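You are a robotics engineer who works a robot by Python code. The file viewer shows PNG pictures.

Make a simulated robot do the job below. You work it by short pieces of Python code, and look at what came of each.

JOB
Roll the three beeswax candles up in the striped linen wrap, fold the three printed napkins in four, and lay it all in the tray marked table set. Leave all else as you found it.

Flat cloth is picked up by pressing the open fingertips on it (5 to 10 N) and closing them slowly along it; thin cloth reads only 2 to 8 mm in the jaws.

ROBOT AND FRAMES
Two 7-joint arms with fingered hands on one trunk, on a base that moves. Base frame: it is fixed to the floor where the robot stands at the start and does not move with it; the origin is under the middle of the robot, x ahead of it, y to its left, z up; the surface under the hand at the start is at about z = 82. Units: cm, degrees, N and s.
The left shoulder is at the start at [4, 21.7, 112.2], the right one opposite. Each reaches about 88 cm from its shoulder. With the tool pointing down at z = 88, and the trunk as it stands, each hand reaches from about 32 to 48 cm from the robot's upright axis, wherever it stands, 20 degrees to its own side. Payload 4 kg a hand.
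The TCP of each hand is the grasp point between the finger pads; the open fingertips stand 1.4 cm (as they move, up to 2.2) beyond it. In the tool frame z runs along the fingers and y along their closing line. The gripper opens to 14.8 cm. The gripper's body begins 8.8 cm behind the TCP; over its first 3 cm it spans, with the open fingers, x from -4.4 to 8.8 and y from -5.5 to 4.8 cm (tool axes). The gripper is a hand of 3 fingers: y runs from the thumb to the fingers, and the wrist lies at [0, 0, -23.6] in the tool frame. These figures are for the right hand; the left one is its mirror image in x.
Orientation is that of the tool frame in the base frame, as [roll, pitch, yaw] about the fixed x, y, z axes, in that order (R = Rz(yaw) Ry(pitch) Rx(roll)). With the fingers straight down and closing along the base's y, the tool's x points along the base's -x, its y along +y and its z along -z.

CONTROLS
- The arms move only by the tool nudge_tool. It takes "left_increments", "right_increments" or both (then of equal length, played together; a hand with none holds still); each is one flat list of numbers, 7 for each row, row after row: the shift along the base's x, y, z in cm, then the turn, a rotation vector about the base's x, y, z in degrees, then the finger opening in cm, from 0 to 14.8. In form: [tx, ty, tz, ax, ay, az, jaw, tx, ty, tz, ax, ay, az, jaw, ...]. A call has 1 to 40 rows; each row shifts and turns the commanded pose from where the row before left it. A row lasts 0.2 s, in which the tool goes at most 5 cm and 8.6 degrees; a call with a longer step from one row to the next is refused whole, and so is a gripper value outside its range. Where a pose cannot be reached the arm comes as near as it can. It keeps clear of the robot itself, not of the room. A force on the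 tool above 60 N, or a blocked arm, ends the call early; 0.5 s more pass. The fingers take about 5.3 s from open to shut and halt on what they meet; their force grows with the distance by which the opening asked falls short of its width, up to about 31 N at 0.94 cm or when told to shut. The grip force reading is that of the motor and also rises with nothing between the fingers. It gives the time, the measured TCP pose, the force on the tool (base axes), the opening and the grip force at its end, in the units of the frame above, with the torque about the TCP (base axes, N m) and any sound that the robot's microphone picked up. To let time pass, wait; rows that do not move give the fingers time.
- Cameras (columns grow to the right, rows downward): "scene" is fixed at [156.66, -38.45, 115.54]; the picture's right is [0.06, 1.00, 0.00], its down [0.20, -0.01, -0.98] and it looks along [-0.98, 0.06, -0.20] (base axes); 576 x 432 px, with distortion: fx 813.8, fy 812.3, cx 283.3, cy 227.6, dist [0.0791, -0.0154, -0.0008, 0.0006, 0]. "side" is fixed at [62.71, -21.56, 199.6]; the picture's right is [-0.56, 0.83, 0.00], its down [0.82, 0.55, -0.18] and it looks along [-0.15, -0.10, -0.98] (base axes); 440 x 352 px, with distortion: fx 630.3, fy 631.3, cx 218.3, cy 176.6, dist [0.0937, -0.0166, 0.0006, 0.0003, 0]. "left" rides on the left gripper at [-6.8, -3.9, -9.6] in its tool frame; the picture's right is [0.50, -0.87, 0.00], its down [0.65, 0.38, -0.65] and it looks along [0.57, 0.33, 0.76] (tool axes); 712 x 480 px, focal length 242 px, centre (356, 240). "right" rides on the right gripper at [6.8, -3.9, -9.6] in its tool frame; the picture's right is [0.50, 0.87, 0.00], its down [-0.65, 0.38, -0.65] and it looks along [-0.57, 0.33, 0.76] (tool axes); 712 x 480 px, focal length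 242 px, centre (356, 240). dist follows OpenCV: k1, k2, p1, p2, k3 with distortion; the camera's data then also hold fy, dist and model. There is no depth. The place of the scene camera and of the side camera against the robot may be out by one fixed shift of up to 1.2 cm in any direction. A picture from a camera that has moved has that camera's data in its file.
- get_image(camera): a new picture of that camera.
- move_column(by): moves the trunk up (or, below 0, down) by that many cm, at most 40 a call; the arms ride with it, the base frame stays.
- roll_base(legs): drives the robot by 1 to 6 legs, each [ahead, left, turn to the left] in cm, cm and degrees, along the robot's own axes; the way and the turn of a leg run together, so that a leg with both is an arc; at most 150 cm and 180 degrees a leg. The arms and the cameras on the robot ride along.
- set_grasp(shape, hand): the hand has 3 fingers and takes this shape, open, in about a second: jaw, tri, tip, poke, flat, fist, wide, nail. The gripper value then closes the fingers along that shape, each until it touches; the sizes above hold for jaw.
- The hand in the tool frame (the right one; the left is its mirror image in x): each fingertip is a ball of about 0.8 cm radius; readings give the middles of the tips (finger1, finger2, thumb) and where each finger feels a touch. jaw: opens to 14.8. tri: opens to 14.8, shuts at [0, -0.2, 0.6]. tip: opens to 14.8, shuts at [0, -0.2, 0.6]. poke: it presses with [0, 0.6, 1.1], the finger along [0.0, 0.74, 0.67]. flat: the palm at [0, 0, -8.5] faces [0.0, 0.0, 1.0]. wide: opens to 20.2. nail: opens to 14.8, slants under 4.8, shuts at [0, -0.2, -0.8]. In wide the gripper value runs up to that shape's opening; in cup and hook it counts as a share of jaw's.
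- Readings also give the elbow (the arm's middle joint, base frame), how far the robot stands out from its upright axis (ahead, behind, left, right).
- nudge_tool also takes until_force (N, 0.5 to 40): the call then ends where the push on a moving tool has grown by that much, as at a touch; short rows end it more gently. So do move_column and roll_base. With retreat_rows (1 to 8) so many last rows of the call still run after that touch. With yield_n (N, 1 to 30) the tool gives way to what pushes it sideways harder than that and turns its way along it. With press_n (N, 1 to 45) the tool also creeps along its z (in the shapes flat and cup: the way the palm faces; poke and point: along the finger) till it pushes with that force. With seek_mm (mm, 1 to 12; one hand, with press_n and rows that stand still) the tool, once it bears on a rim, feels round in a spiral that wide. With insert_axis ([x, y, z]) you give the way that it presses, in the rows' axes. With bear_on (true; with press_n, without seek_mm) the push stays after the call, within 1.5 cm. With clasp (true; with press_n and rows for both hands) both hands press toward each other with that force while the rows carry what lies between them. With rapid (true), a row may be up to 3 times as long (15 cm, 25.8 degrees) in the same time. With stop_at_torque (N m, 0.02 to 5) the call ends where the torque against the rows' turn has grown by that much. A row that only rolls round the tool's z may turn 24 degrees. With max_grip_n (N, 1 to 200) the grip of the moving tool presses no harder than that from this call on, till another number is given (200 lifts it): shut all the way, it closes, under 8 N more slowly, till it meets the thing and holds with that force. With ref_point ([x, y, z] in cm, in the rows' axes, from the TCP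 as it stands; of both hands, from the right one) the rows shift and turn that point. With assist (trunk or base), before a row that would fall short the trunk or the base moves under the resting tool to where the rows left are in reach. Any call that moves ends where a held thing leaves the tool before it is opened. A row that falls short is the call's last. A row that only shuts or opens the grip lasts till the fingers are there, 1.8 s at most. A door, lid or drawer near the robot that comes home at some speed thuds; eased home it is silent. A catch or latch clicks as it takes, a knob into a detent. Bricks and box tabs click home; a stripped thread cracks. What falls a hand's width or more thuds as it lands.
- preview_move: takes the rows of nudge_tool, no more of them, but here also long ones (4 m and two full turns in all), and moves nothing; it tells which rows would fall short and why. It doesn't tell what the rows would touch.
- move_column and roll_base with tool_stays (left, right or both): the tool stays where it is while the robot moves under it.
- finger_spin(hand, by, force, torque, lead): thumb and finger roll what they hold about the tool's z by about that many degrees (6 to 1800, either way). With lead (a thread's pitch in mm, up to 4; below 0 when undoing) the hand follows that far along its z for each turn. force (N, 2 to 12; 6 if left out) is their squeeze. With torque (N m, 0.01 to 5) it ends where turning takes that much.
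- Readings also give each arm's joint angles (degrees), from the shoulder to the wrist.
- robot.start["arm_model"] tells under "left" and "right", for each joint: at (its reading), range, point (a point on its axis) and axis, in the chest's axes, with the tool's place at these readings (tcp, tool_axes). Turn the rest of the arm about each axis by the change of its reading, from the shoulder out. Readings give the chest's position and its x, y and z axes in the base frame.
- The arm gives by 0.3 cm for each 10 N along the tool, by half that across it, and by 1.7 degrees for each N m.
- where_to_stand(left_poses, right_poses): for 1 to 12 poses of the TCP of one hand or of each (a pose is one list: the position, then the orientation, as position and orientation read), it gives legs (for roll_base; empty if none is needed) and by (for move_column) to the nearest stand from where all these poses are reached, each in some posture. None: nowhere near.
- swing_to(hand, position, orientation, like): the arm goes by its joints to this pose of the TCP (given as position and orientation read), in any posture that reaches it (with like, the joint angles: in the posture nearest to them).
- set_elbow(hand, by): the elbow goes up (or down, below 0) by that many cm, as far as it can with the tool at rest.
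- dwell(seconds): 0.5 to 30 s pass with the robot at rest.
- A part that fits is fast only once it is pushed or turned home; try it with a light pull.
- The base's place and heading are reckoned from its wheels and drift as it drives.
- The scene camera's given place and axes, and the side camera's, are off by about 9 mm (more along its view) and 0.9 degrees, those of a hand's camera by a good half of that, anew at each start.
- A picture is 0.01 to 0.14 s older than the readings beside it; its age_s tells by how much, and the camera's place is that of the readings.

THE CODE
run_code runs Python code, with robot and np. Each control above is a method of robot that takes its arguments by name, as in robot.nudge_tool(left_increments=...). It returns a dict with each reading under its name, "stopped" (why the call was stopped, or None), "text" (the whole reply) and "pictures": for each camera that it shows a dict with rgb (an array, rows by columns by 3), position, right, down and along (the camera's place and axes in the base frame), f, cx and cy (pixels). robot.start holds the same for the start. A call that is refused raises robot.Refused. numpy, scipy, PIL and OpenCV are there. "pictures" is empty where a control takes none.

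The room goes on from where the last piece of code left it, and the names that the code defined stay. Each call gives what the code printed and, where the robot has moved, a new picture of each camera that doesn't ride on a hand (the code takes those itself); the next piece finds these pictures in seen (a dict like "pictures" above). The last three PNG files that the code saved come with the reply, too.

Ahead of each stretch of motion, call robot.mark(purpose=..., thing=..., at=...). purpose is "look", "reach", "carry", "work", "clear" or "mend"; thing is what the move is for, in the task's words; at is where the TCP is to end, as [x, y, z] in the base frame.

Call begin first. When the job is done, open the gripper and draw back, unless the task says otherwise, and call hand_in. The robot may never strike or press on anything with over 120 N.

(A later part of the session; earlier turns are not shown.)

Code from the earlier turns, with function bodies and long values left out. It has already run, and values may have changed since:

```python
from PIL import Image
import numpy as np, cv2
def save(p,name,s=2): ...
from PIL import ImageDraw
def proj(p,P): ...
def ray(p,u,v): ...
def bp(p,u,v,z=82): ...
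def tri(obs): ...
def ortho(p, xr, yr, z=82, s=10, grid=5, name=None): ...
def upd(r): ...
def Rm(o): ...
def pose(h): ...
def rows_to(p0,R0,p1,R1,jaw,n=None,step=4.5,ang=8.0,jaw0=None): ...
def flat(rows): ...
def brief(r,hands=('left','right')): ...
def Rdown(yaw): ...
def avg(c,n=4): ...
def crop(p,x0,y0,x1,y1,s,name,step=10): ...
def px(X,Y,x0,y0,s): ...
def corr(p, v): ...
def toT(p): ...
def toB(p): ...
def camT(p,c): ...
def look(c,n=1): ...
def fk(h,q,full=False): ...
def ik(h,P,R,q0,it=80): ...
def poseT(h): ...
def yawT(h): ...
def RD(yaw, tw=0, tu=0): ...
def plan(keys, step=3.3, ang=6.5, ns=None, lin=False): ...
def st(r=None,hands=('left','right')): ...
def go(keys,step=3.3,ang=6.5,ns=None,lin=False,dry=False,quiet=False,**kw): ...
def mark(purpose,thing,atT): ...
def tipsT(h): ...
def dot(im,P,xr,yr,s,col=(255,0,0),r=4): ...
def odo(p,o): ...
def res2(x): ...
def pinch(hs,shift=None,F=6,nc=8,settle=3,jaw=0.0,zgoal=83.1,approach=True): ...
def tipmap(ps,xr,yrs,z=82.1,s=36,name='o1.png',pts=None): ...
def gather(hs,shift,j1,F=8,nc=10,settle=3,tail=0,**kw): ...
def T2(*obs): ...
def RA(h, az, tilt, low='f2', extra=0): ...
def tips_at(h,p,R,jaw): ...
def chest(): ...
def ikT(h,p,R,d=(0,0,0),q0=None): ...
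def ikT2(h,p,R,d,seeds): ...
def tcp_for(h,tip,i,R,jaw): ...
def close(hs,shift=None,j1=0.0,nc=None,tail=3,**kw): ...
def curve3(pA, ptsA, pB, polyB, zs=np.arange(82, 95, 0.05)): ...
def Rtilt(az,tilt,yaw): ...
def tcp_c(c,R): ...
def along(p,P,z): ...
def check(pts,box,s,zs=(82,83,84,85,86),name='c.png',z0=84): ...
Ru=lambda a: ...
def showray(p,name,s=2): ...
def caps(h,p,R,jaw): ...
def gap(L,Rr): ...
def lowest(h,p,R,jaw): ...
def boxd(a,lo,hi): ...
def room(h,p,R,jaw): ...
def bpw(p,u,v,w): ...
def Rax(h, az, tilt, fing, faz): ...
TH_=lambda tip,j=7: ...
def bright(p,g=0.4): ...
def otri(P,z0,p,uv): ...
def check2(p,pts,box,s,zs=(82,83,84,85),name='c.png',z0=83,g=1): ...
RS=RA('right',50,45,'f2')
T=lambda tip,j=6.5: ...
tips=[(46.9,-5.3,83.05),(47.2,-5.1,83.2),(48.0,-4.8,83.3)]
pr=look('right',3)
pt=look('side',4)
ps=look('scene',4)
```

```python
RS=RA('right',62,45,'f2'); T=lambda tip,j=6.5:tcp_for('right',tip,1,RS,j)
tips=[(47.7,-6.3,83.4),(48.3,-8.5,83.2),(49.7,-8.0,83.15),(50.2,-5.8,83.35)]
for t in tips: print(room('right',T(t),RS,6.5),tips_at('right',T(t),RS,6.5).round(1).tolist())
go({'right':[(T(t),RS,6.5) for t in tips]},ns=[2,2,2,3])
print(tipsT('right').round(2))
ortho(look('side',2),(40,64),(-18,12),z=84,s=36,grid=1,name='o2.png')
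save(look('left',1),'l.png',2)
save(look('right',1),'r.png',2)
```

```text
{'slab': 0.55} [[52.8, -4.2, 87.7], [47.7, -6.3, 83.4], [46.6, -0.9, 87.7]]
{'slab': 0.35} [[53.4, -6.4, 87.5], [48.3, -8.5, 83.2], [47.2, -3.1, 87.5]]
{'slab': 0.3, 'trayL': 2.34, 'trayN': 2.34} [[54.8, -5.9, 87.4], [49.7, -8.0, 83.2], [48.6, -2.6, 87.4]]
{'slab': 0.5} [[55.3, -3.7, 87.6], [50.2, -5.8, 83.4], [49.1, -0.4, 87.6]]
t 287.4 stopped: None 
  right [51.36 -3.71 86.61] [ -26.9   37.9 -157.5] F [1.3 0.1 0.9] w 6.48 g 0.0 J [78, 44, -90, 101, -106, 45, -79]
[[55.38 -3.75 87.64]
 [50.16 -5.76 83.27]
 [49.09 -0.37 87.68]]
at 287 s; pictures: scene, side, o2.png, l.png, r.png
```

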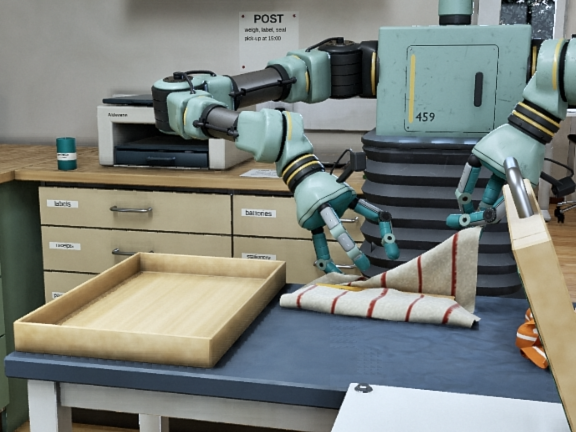

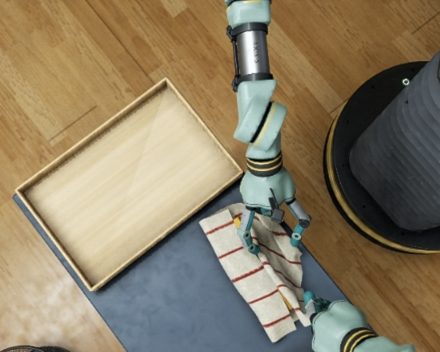

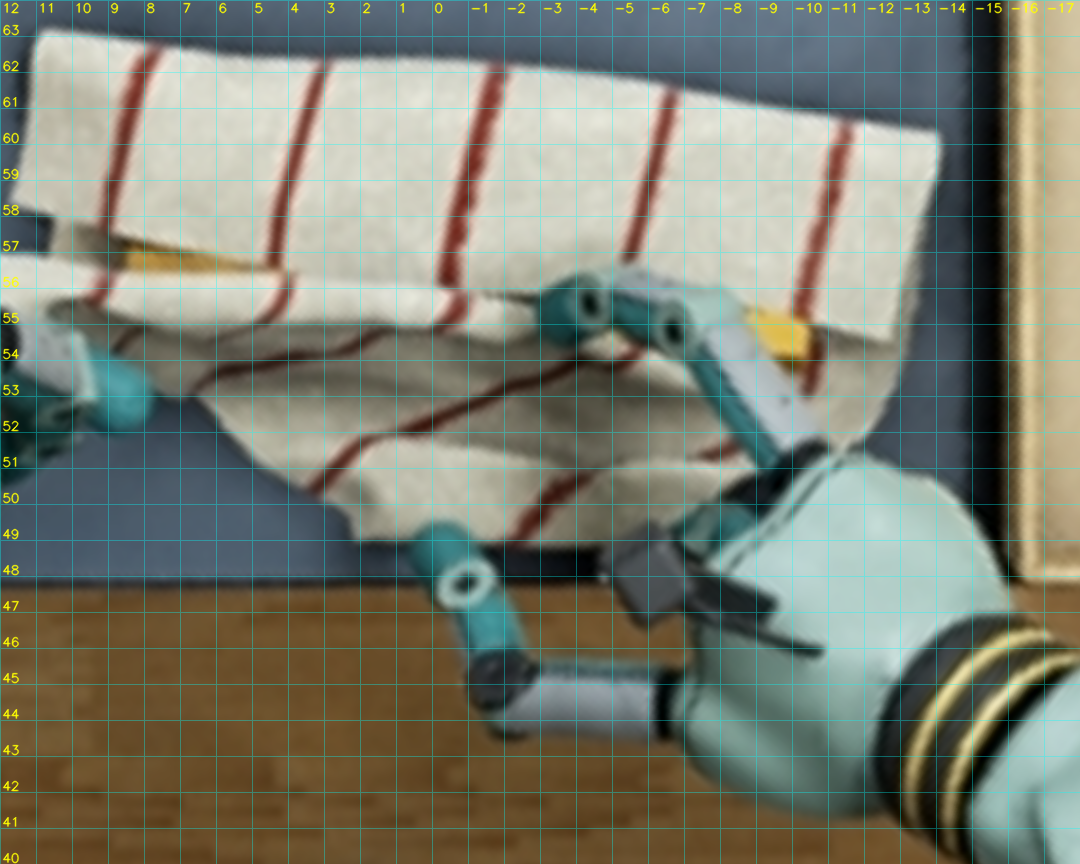

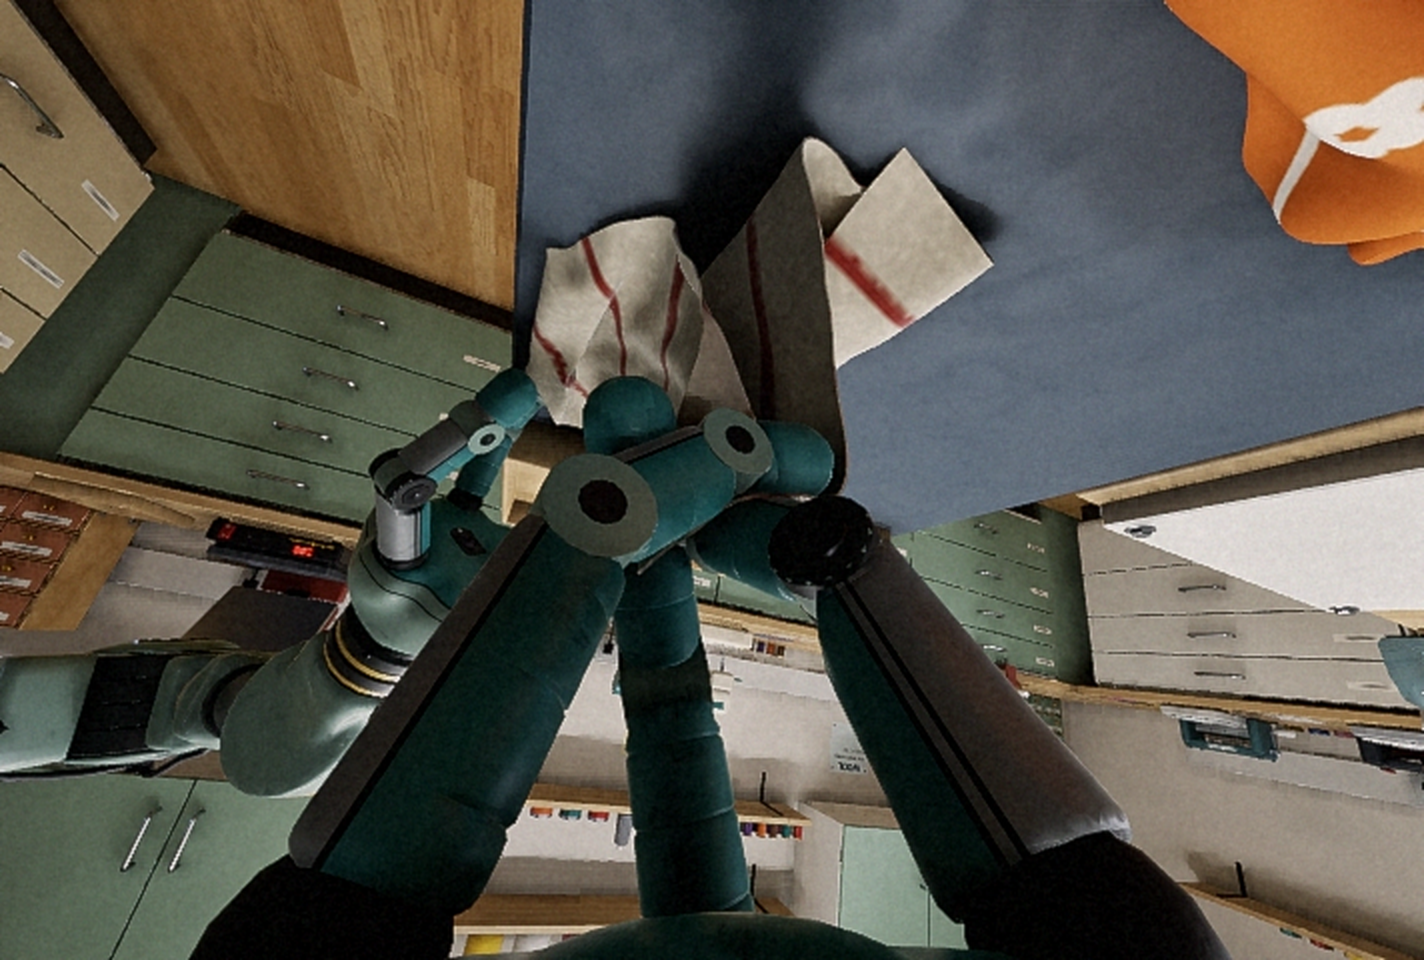

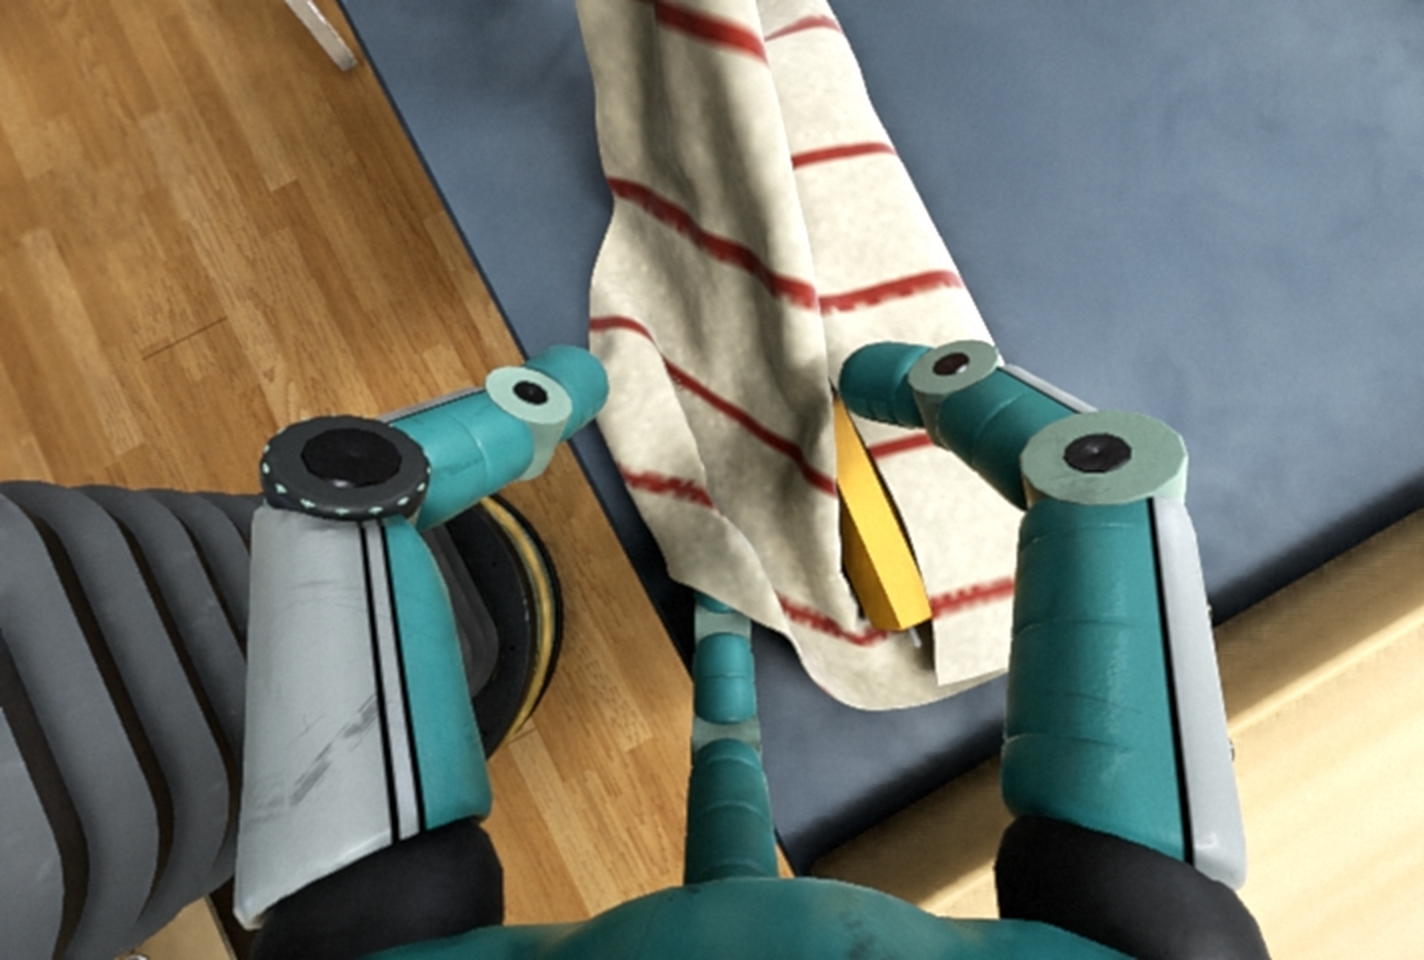

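```python
mark('mend','striped linen wrap',T((45.6,-4.6,85.8)))
tips=[(50.0,-4.7,83.6),(48.2,-4.6,85.0),(45.6,-4.6,85.8)]
go({'right':[(T(t),RS,6.5) for t in tips]},ns=[2,3,3])
ortho(look('side',2),(40,64),(-18,12),z=85,s=36,grid=1,name='o2.png')
save(look('left',1),'l.png',2)
save(look('right',1),'r.png',2)
```

```text
t 289.6 stopped: None 
  right [46.74 -2.44 89.14] [ -26.4   37.8 -157.1] F [1.6 0.6 1.3] w 6.48 g 0.1 J [81, 47, -90, 114, -117, 49, -66]
at 290 s; pictures: scene, side, o2.png, l.png, r.png
```

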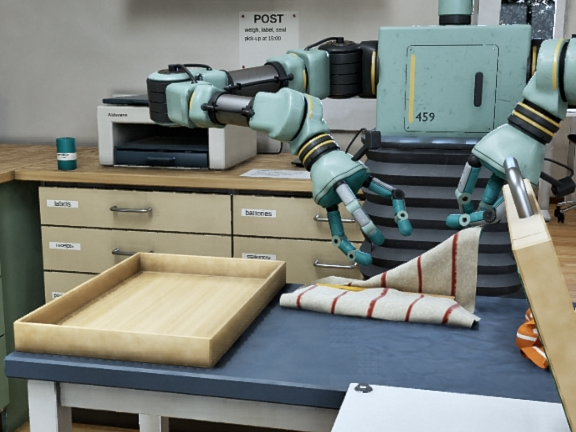

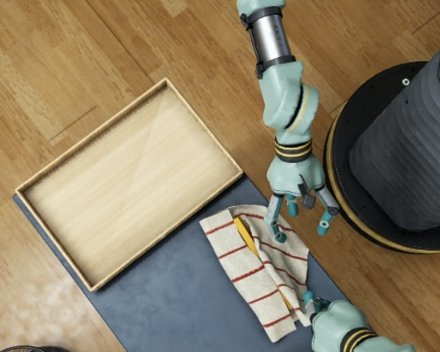

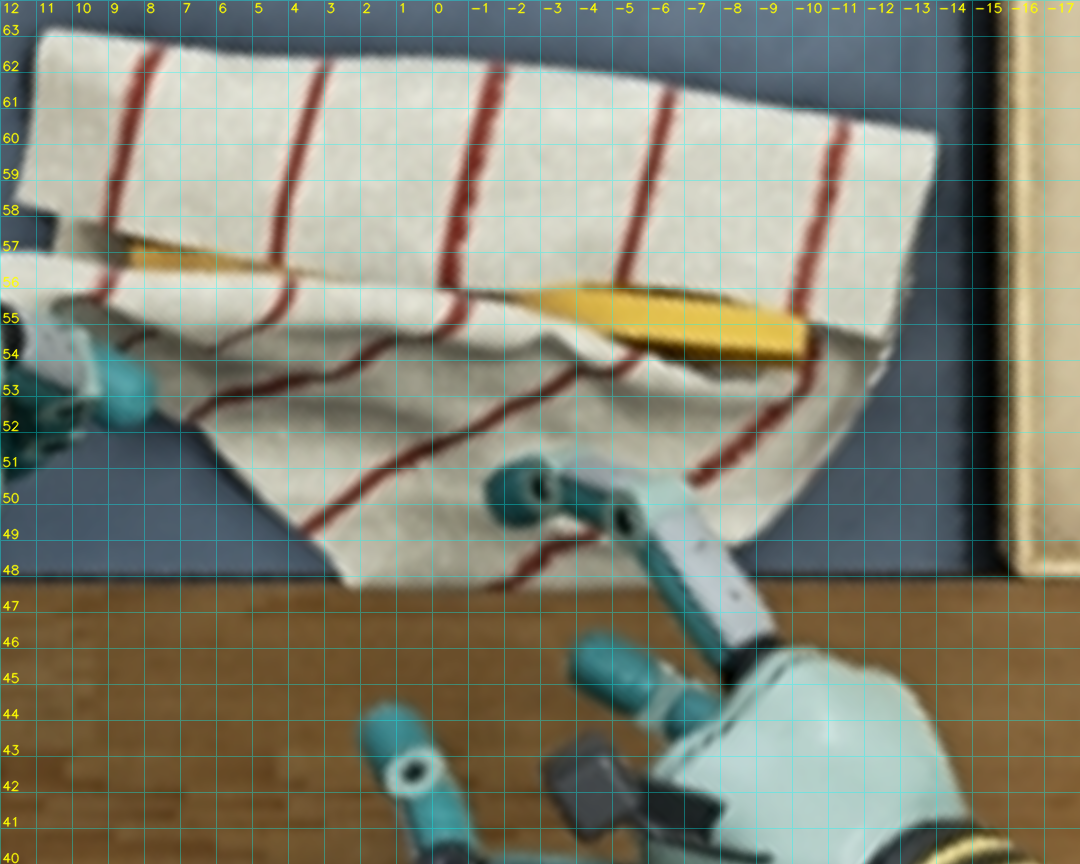

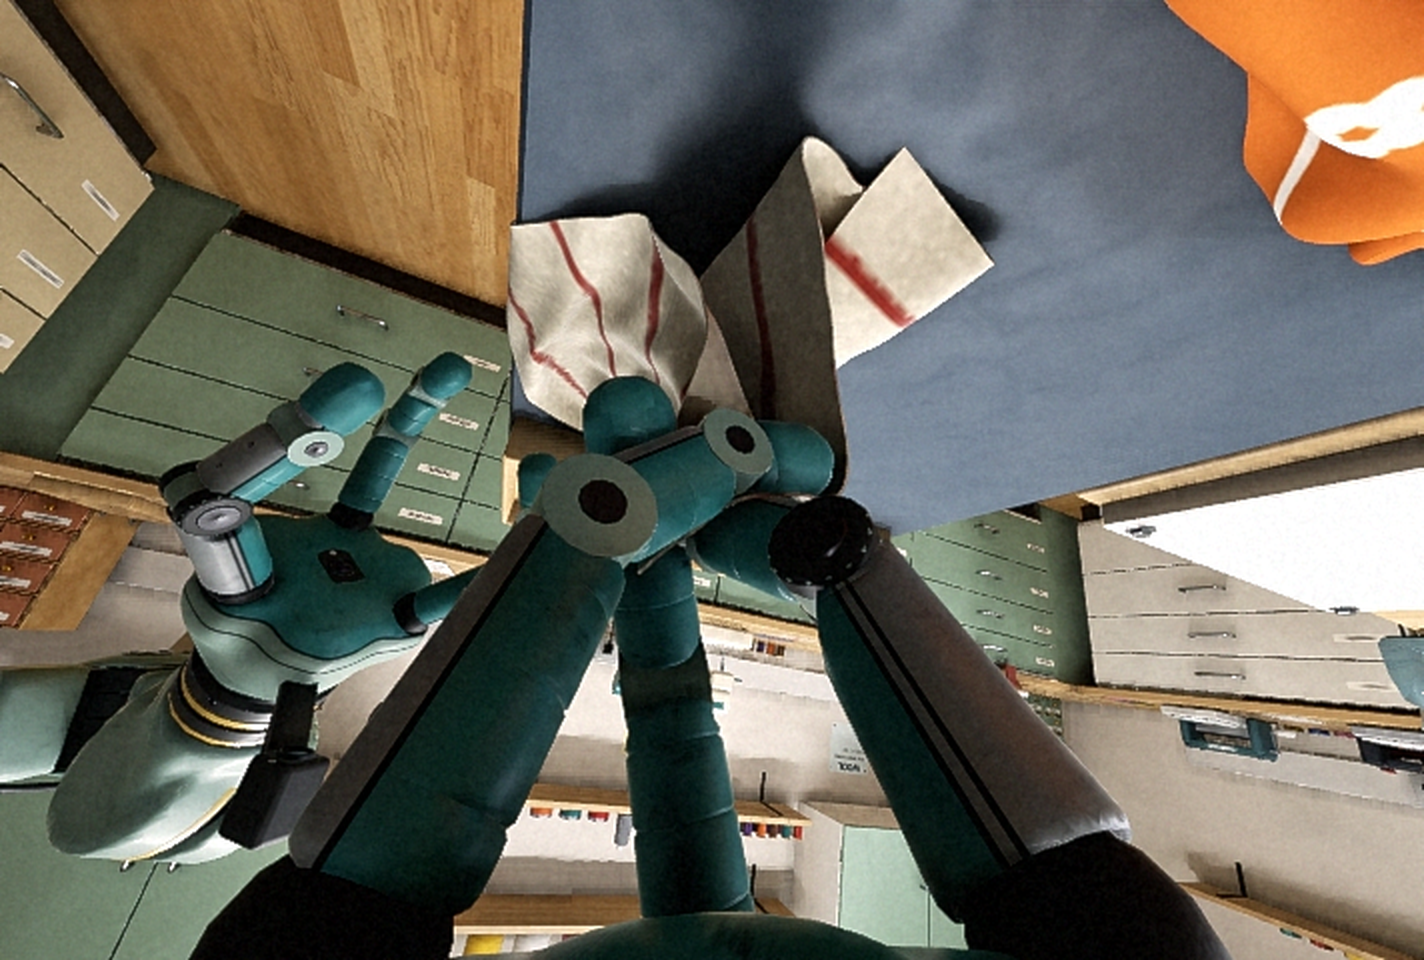

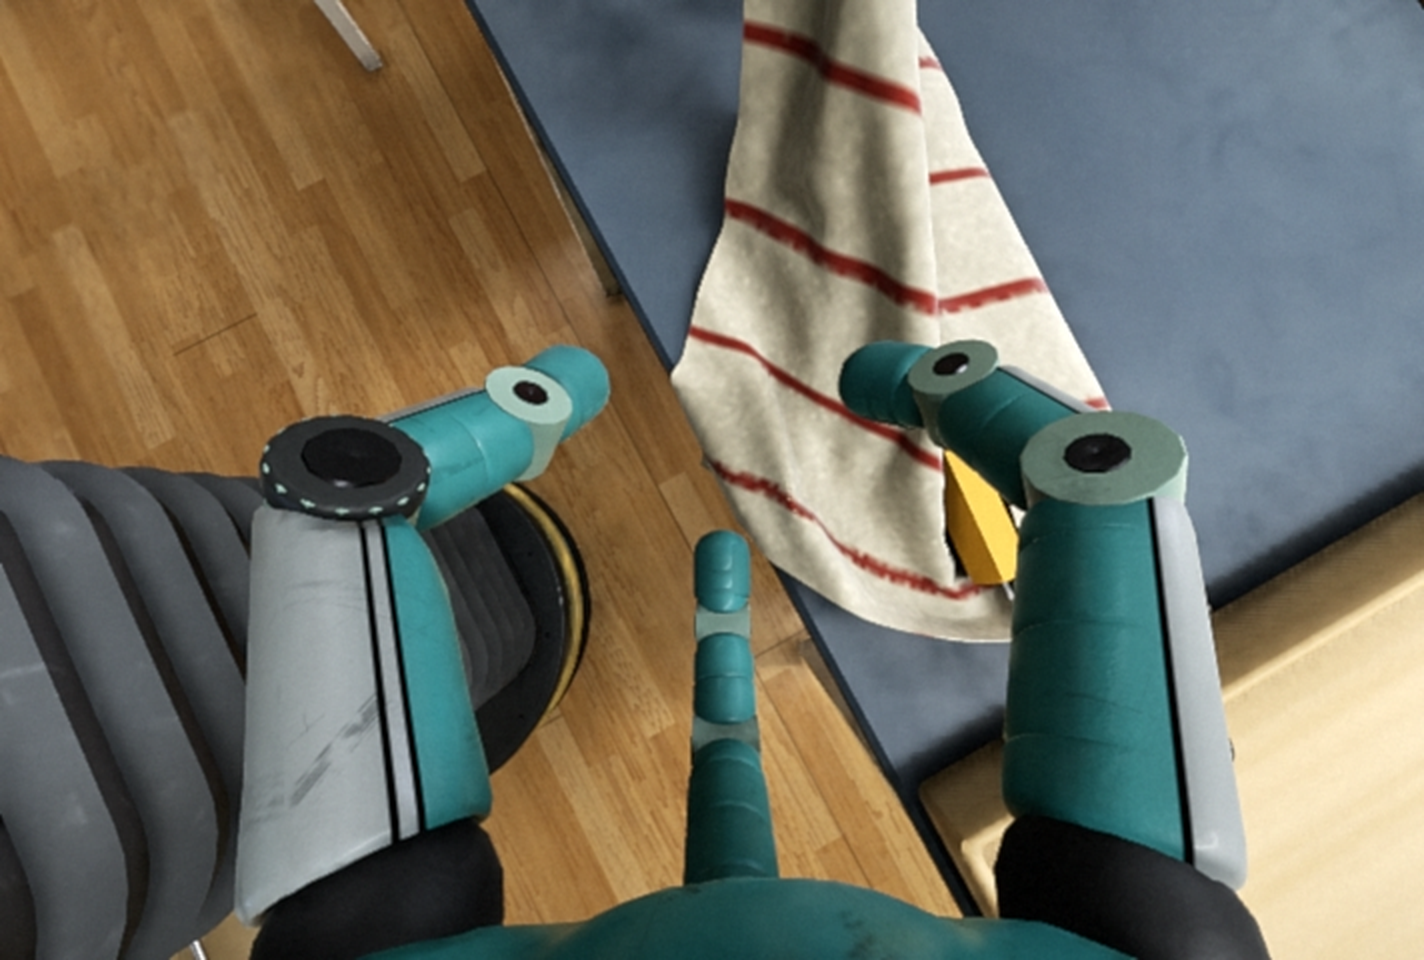

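```python
pr=look('right',3); pl=look('left',4); pt=look('side',3)
def cross(pa,pts,pb,box,s,zs,name='c.png',g=1):
    x0,y0,x1,y1=box
    rgb=(255*(pb['rgb']/255.)**g).astype(np.uint8)
    im=Image.fromarray(rgb[y0:y1,x0:x1]).resize(((x1-x0)*s,(y1-y0)*s),Image.BICUBIC); d=ImageDraw.Draw(im)
    cols=[(255,0,255),(0,255,255),(255,255,0),(0,255,0),(255,128,0),(128,128,255),(255,0,0),(255,255,255)]
    for i,P in enumerate(pts):
        print(i,[bp(pa,P[0],P[1],z).round(1).tolist() for z in (zs[0],zs[-1])])
        for z in zs:
            uv=proj(pb,bp(pa,P[0],P[1],z)); X,Y=(uv[0]+.5-x0)*s,(uv[1]+.5-y0)*s
            if np.isfinite(X): d.ellipse([X-2,Y-2,X+2,Y+2],fill=cols[i%8]); d.text((X+4,Y-5),'%g'%z,fill=cols[i%8])
    im.save(name)
cross(pr,[(351,232),(362,250),(380,277),(398,292),(415,303),(450,317),(336,187)],pl,(220,90,340,230),8,(78,80,81,82,83,84),g=0.7)
crop(pr,320,160,520,340,6,'b.png')
```

```text
0 [[46.7, -1.1, 78.0], [46.5, -1.7, 84.0]]
1 [[46.8, -3.1, 78.0], [46.6, -3.2, 84.0]]
2 [[47.1, -6.2, 78.0], [46.8, -5.5, 84.0]]
3 [[48.0, -8.3, 78.0], [47.4, -7.0, 84.0]]
4 [[48.9, -9.9, 78.0], [48.1, -8.2, 84.0]]
5 [[51.2, -12.7, 78.0], [49.8, -10.3, 84.0]]
6 [[47.5, 3.5, 78.0], [47.1, 1.7, 84.0]]
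at 290 s; pictures: c.png, b.png
```

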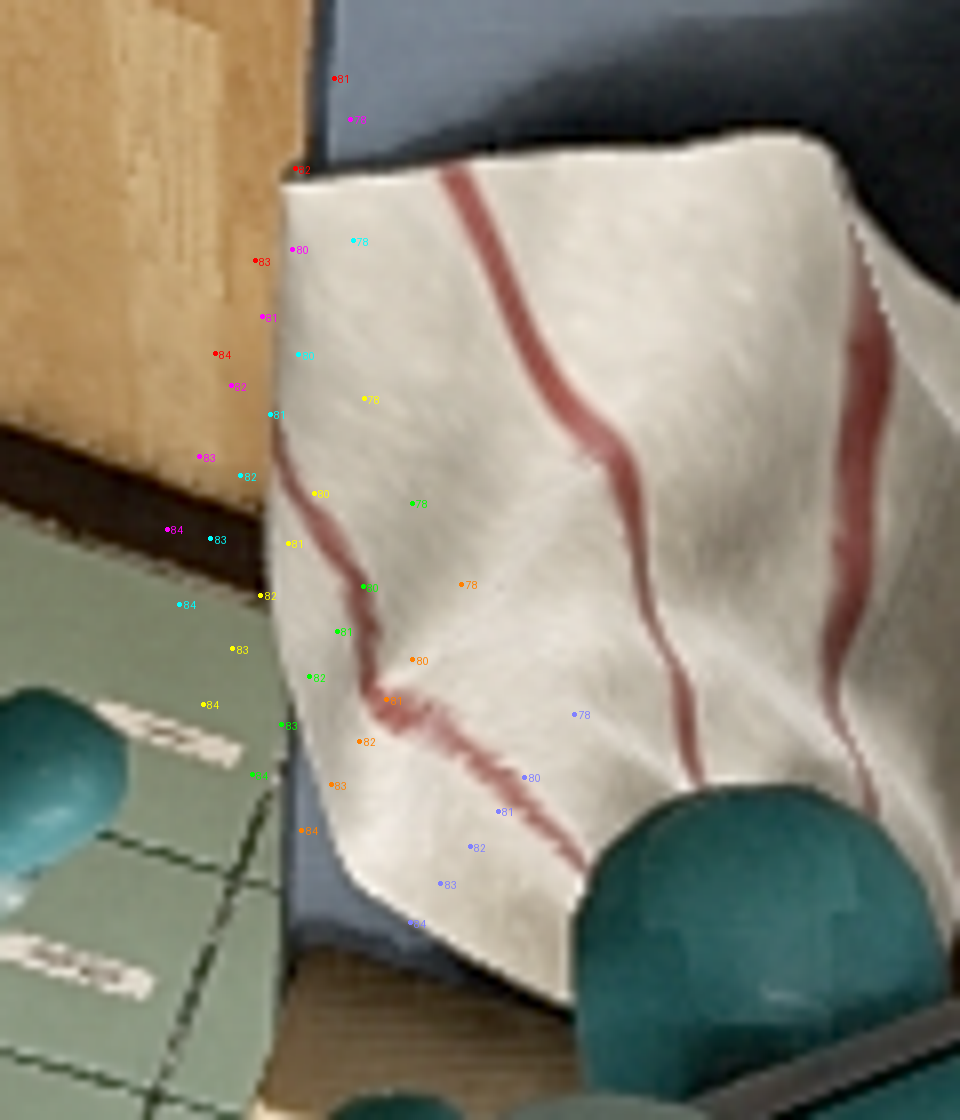

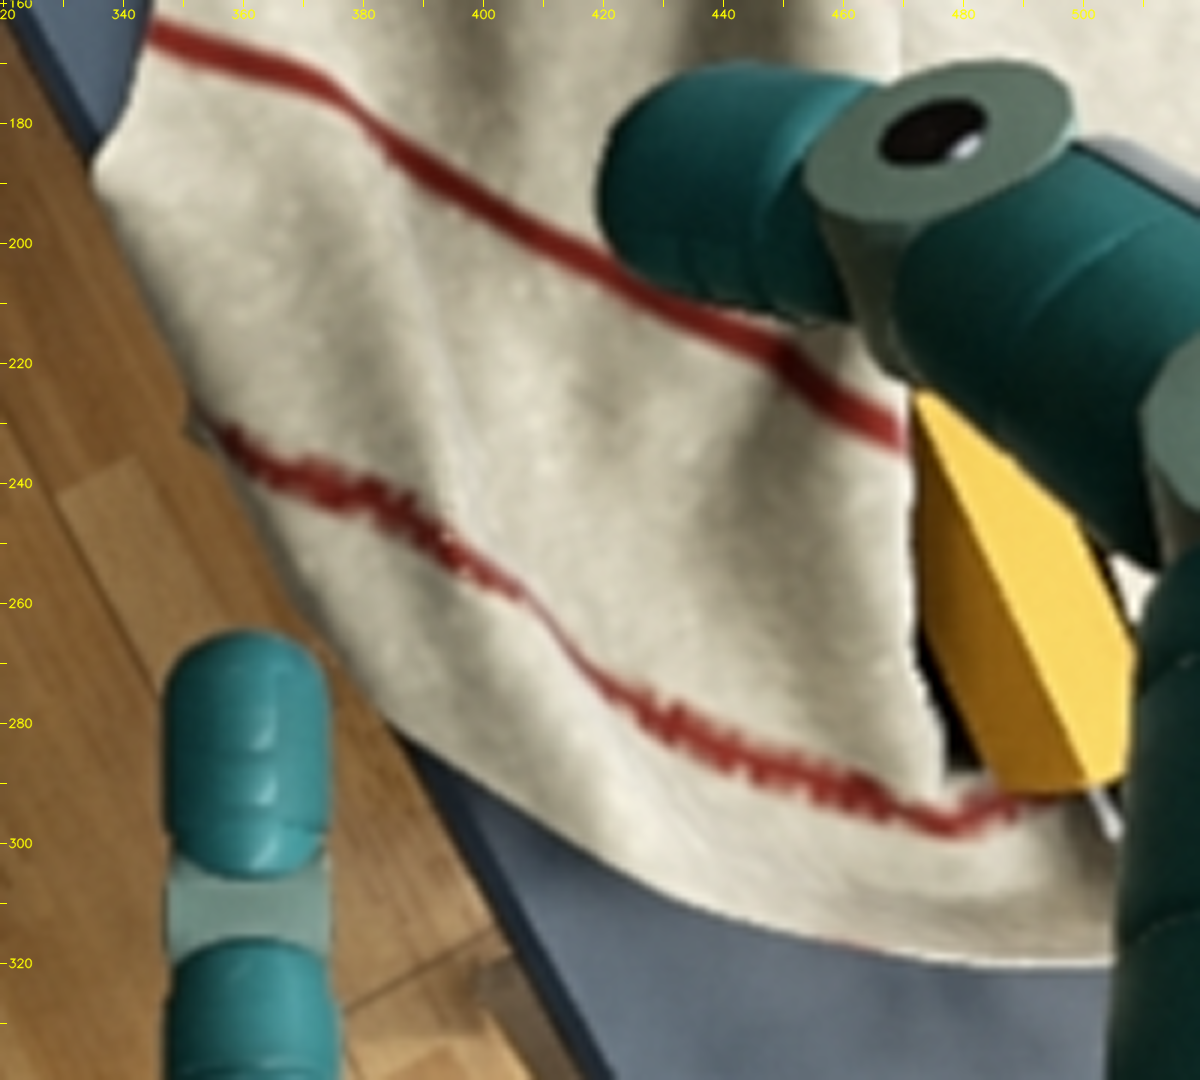

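```python
RS=RA('right',48,44,'f2'); T=lambda tip,j=6.5:tcp_for('right',tip,1,RS,j)
tips=[(46.6,-10.5,85.0),(48.4,-11.3,83.1),(49.9,-9.1,83.02),(49.4,-7.2,83.1),(48.8,-5.3,83.3),(48.5,-3.6,83.6)]
for t in tips: print(room('right',T(t),RS,6.5),tips_at('right',T(t),RS,6.5).round(1).tolist())
mark('reach','striped linen wrap',T(tips[-1]))
go({'right':[(T(t),RS,6.5) for t in tips]},ns=[4,3,3,2,2,2])
ortho(look('side',2),(40,64),(-18,12),z=84,s=36,grid=1,name='o2.png')
save(look('left',1),'l.png',2)
save(look('right',1),'r.png',2)
```

```text
{'slab': 2.24} [[52.1, -9.6, 89.2], [46.6, -10.5, 85.0], [46.9, -4.9, 89.2]]
{'slab': 0.25, 'trayL': 2.11, 'trayN': 2.11} [[53.9, -10.4, 87.3], [48.4, -11.3, 83.1], [48.7, -5.7, 87.3]]
{'slab': 0.17} [[55.4, -8.2, 87.2], [49.9, -9.1, 83.0], [50.2, -3.5, 87.2]]
{'slab': 0.25} [[54.9, -6.3, 87.3], [49.4, -7.2, 83.1], [49.7, -1.6, 87.3]]
{'slab': 0.45} [[54.3, -4.4, 87.5], [48.8, -5.3, 83.3], [49.1, 0.3, 87.5]]
{'slab': 0.75} [[54.0, -2.7, 87.8], [48.5, -3.6, 83.6], [48.8, 2.0, 87.8]]
t 293.7 stopped: None 
  right [50.2  -1.64 86.85] [ -26.1   37.2 -170.8] F [1.6 0.3 0. ] w 6.48 g 0.1 J [77, 42, -89, 112, -137, 54, -44]
at 294 s; pictures: scene, side, o2.png, l.png, r.png
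```

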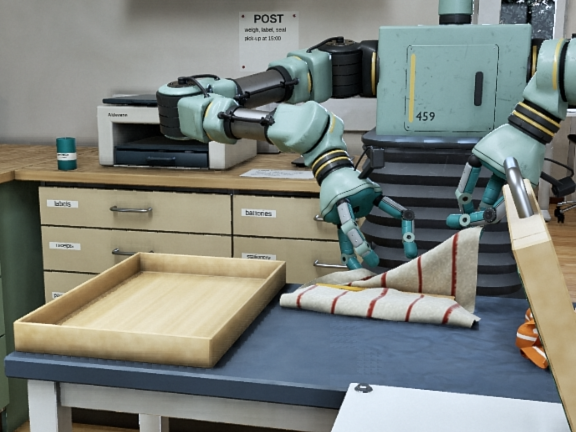

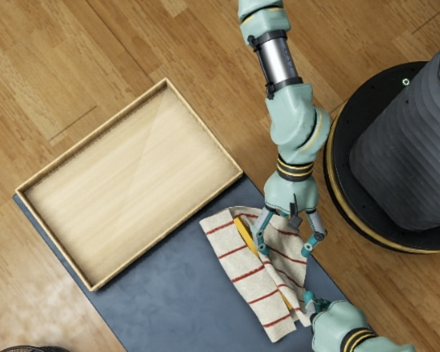

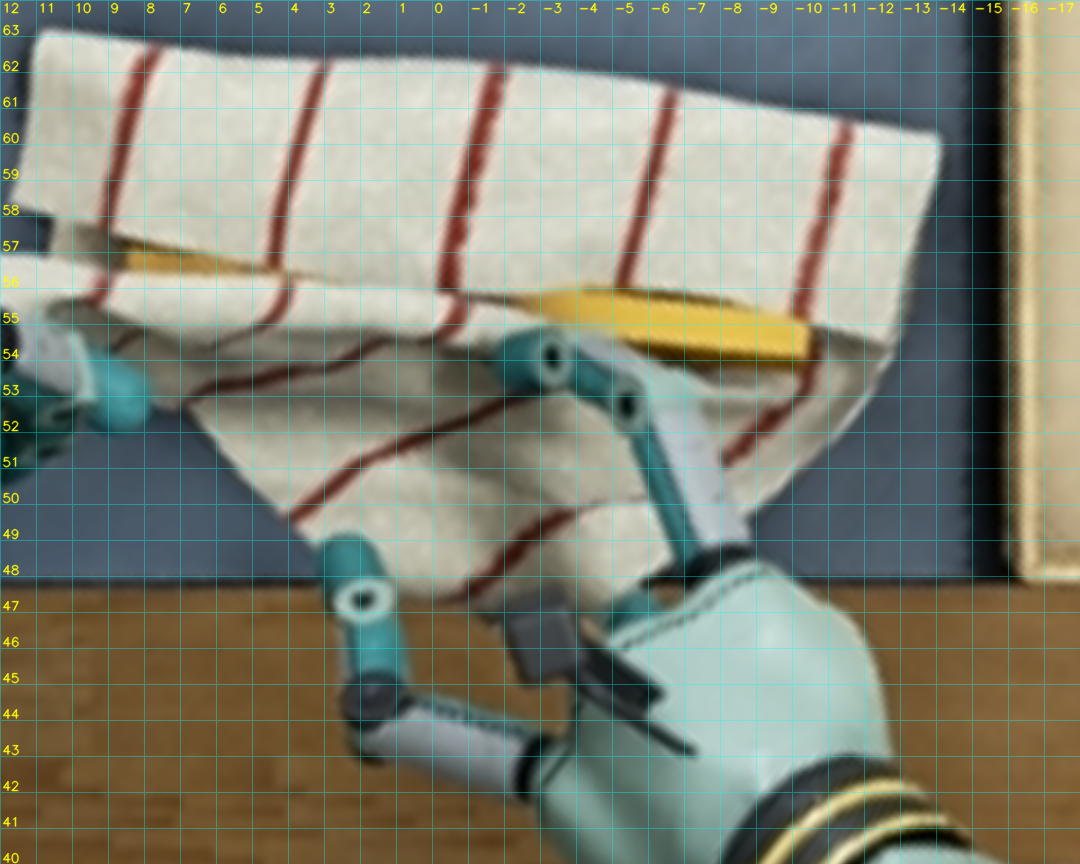

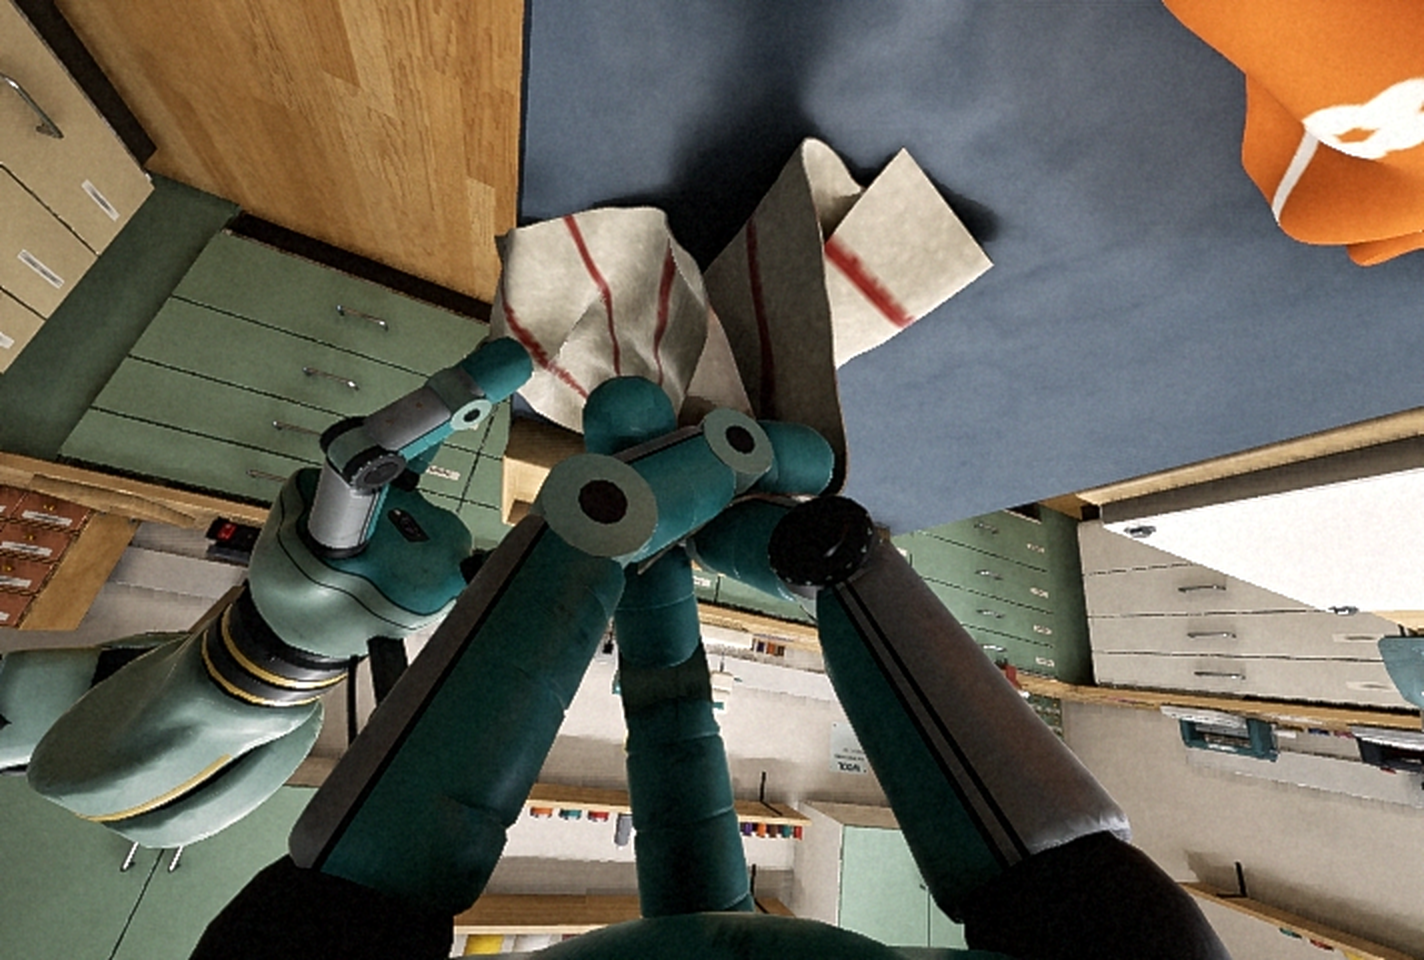

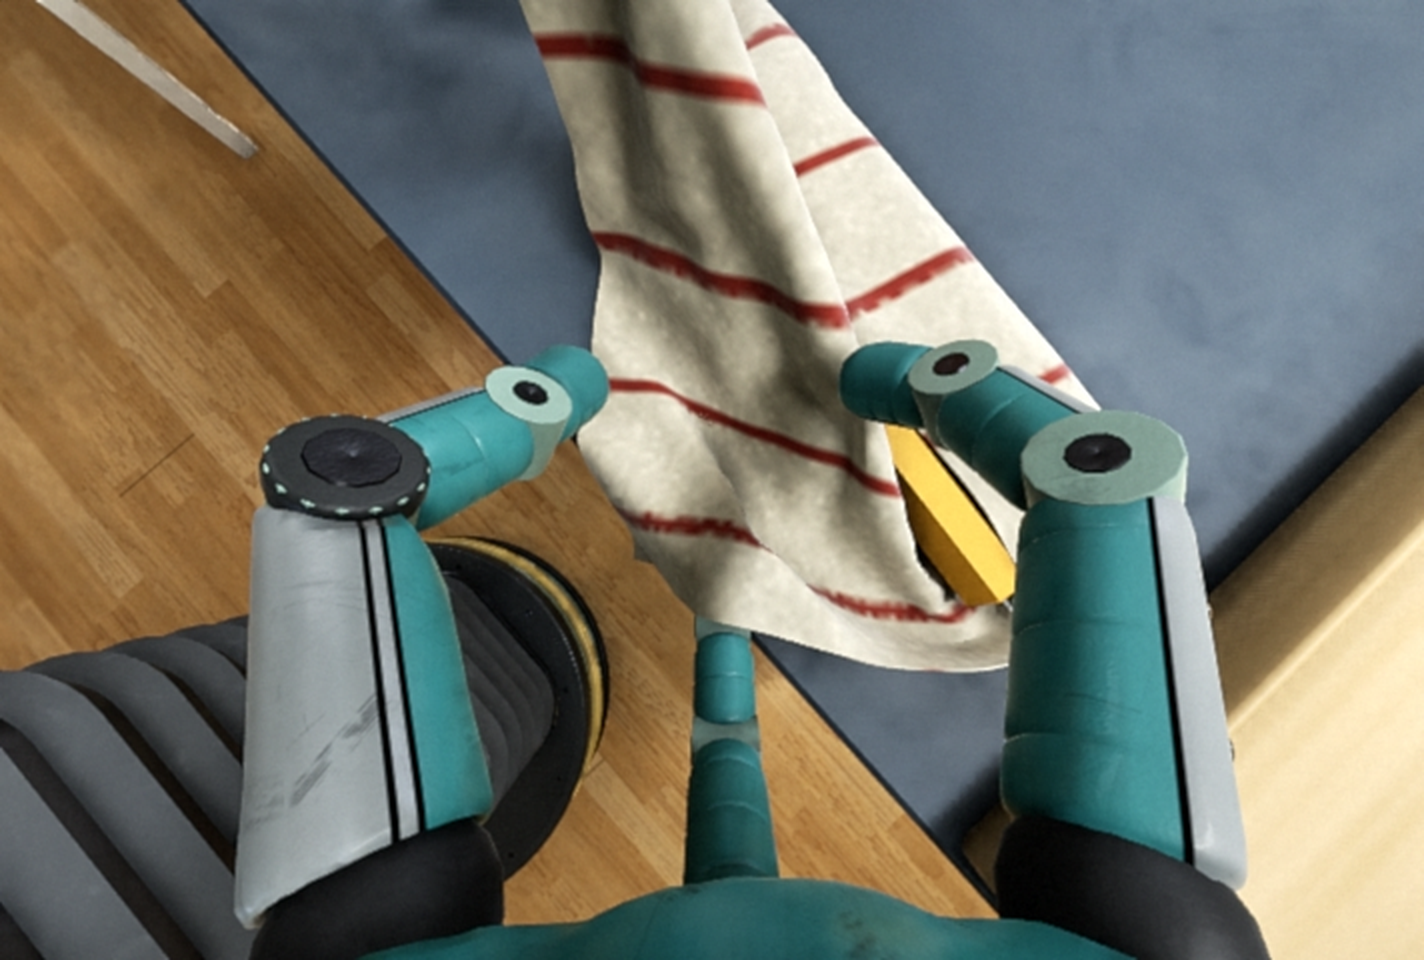

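```python
go({'right':[(T((47.8,-2.6,83.9)),RS,6.5)]},ns=[2],quiet=True)
r=close(['right'],{'right':[-1.4,-1.6,-0.7]},nc=11,max_grip_n=15)
save(look('left',1),'l.png',2)
save(look('right',1),'r.png',2)
```

```text
t 297.8 stopped: None 
  right [48.05 -2.35 86.45] [ -25.5   36.6 -170.4] F [2.1 1.2 0.6] w 0.0 g 15.3 J [76, 44, -89, 116, -140, 56, -42]
right [[0.5, 0.28, 0.77], [-0.7, 0.54, 0.94], [0.05, -0.61, 0.83]] None [48.43 -1.98 85.78]
at 300 s; pictures: scene, side, l.png, r.png
```

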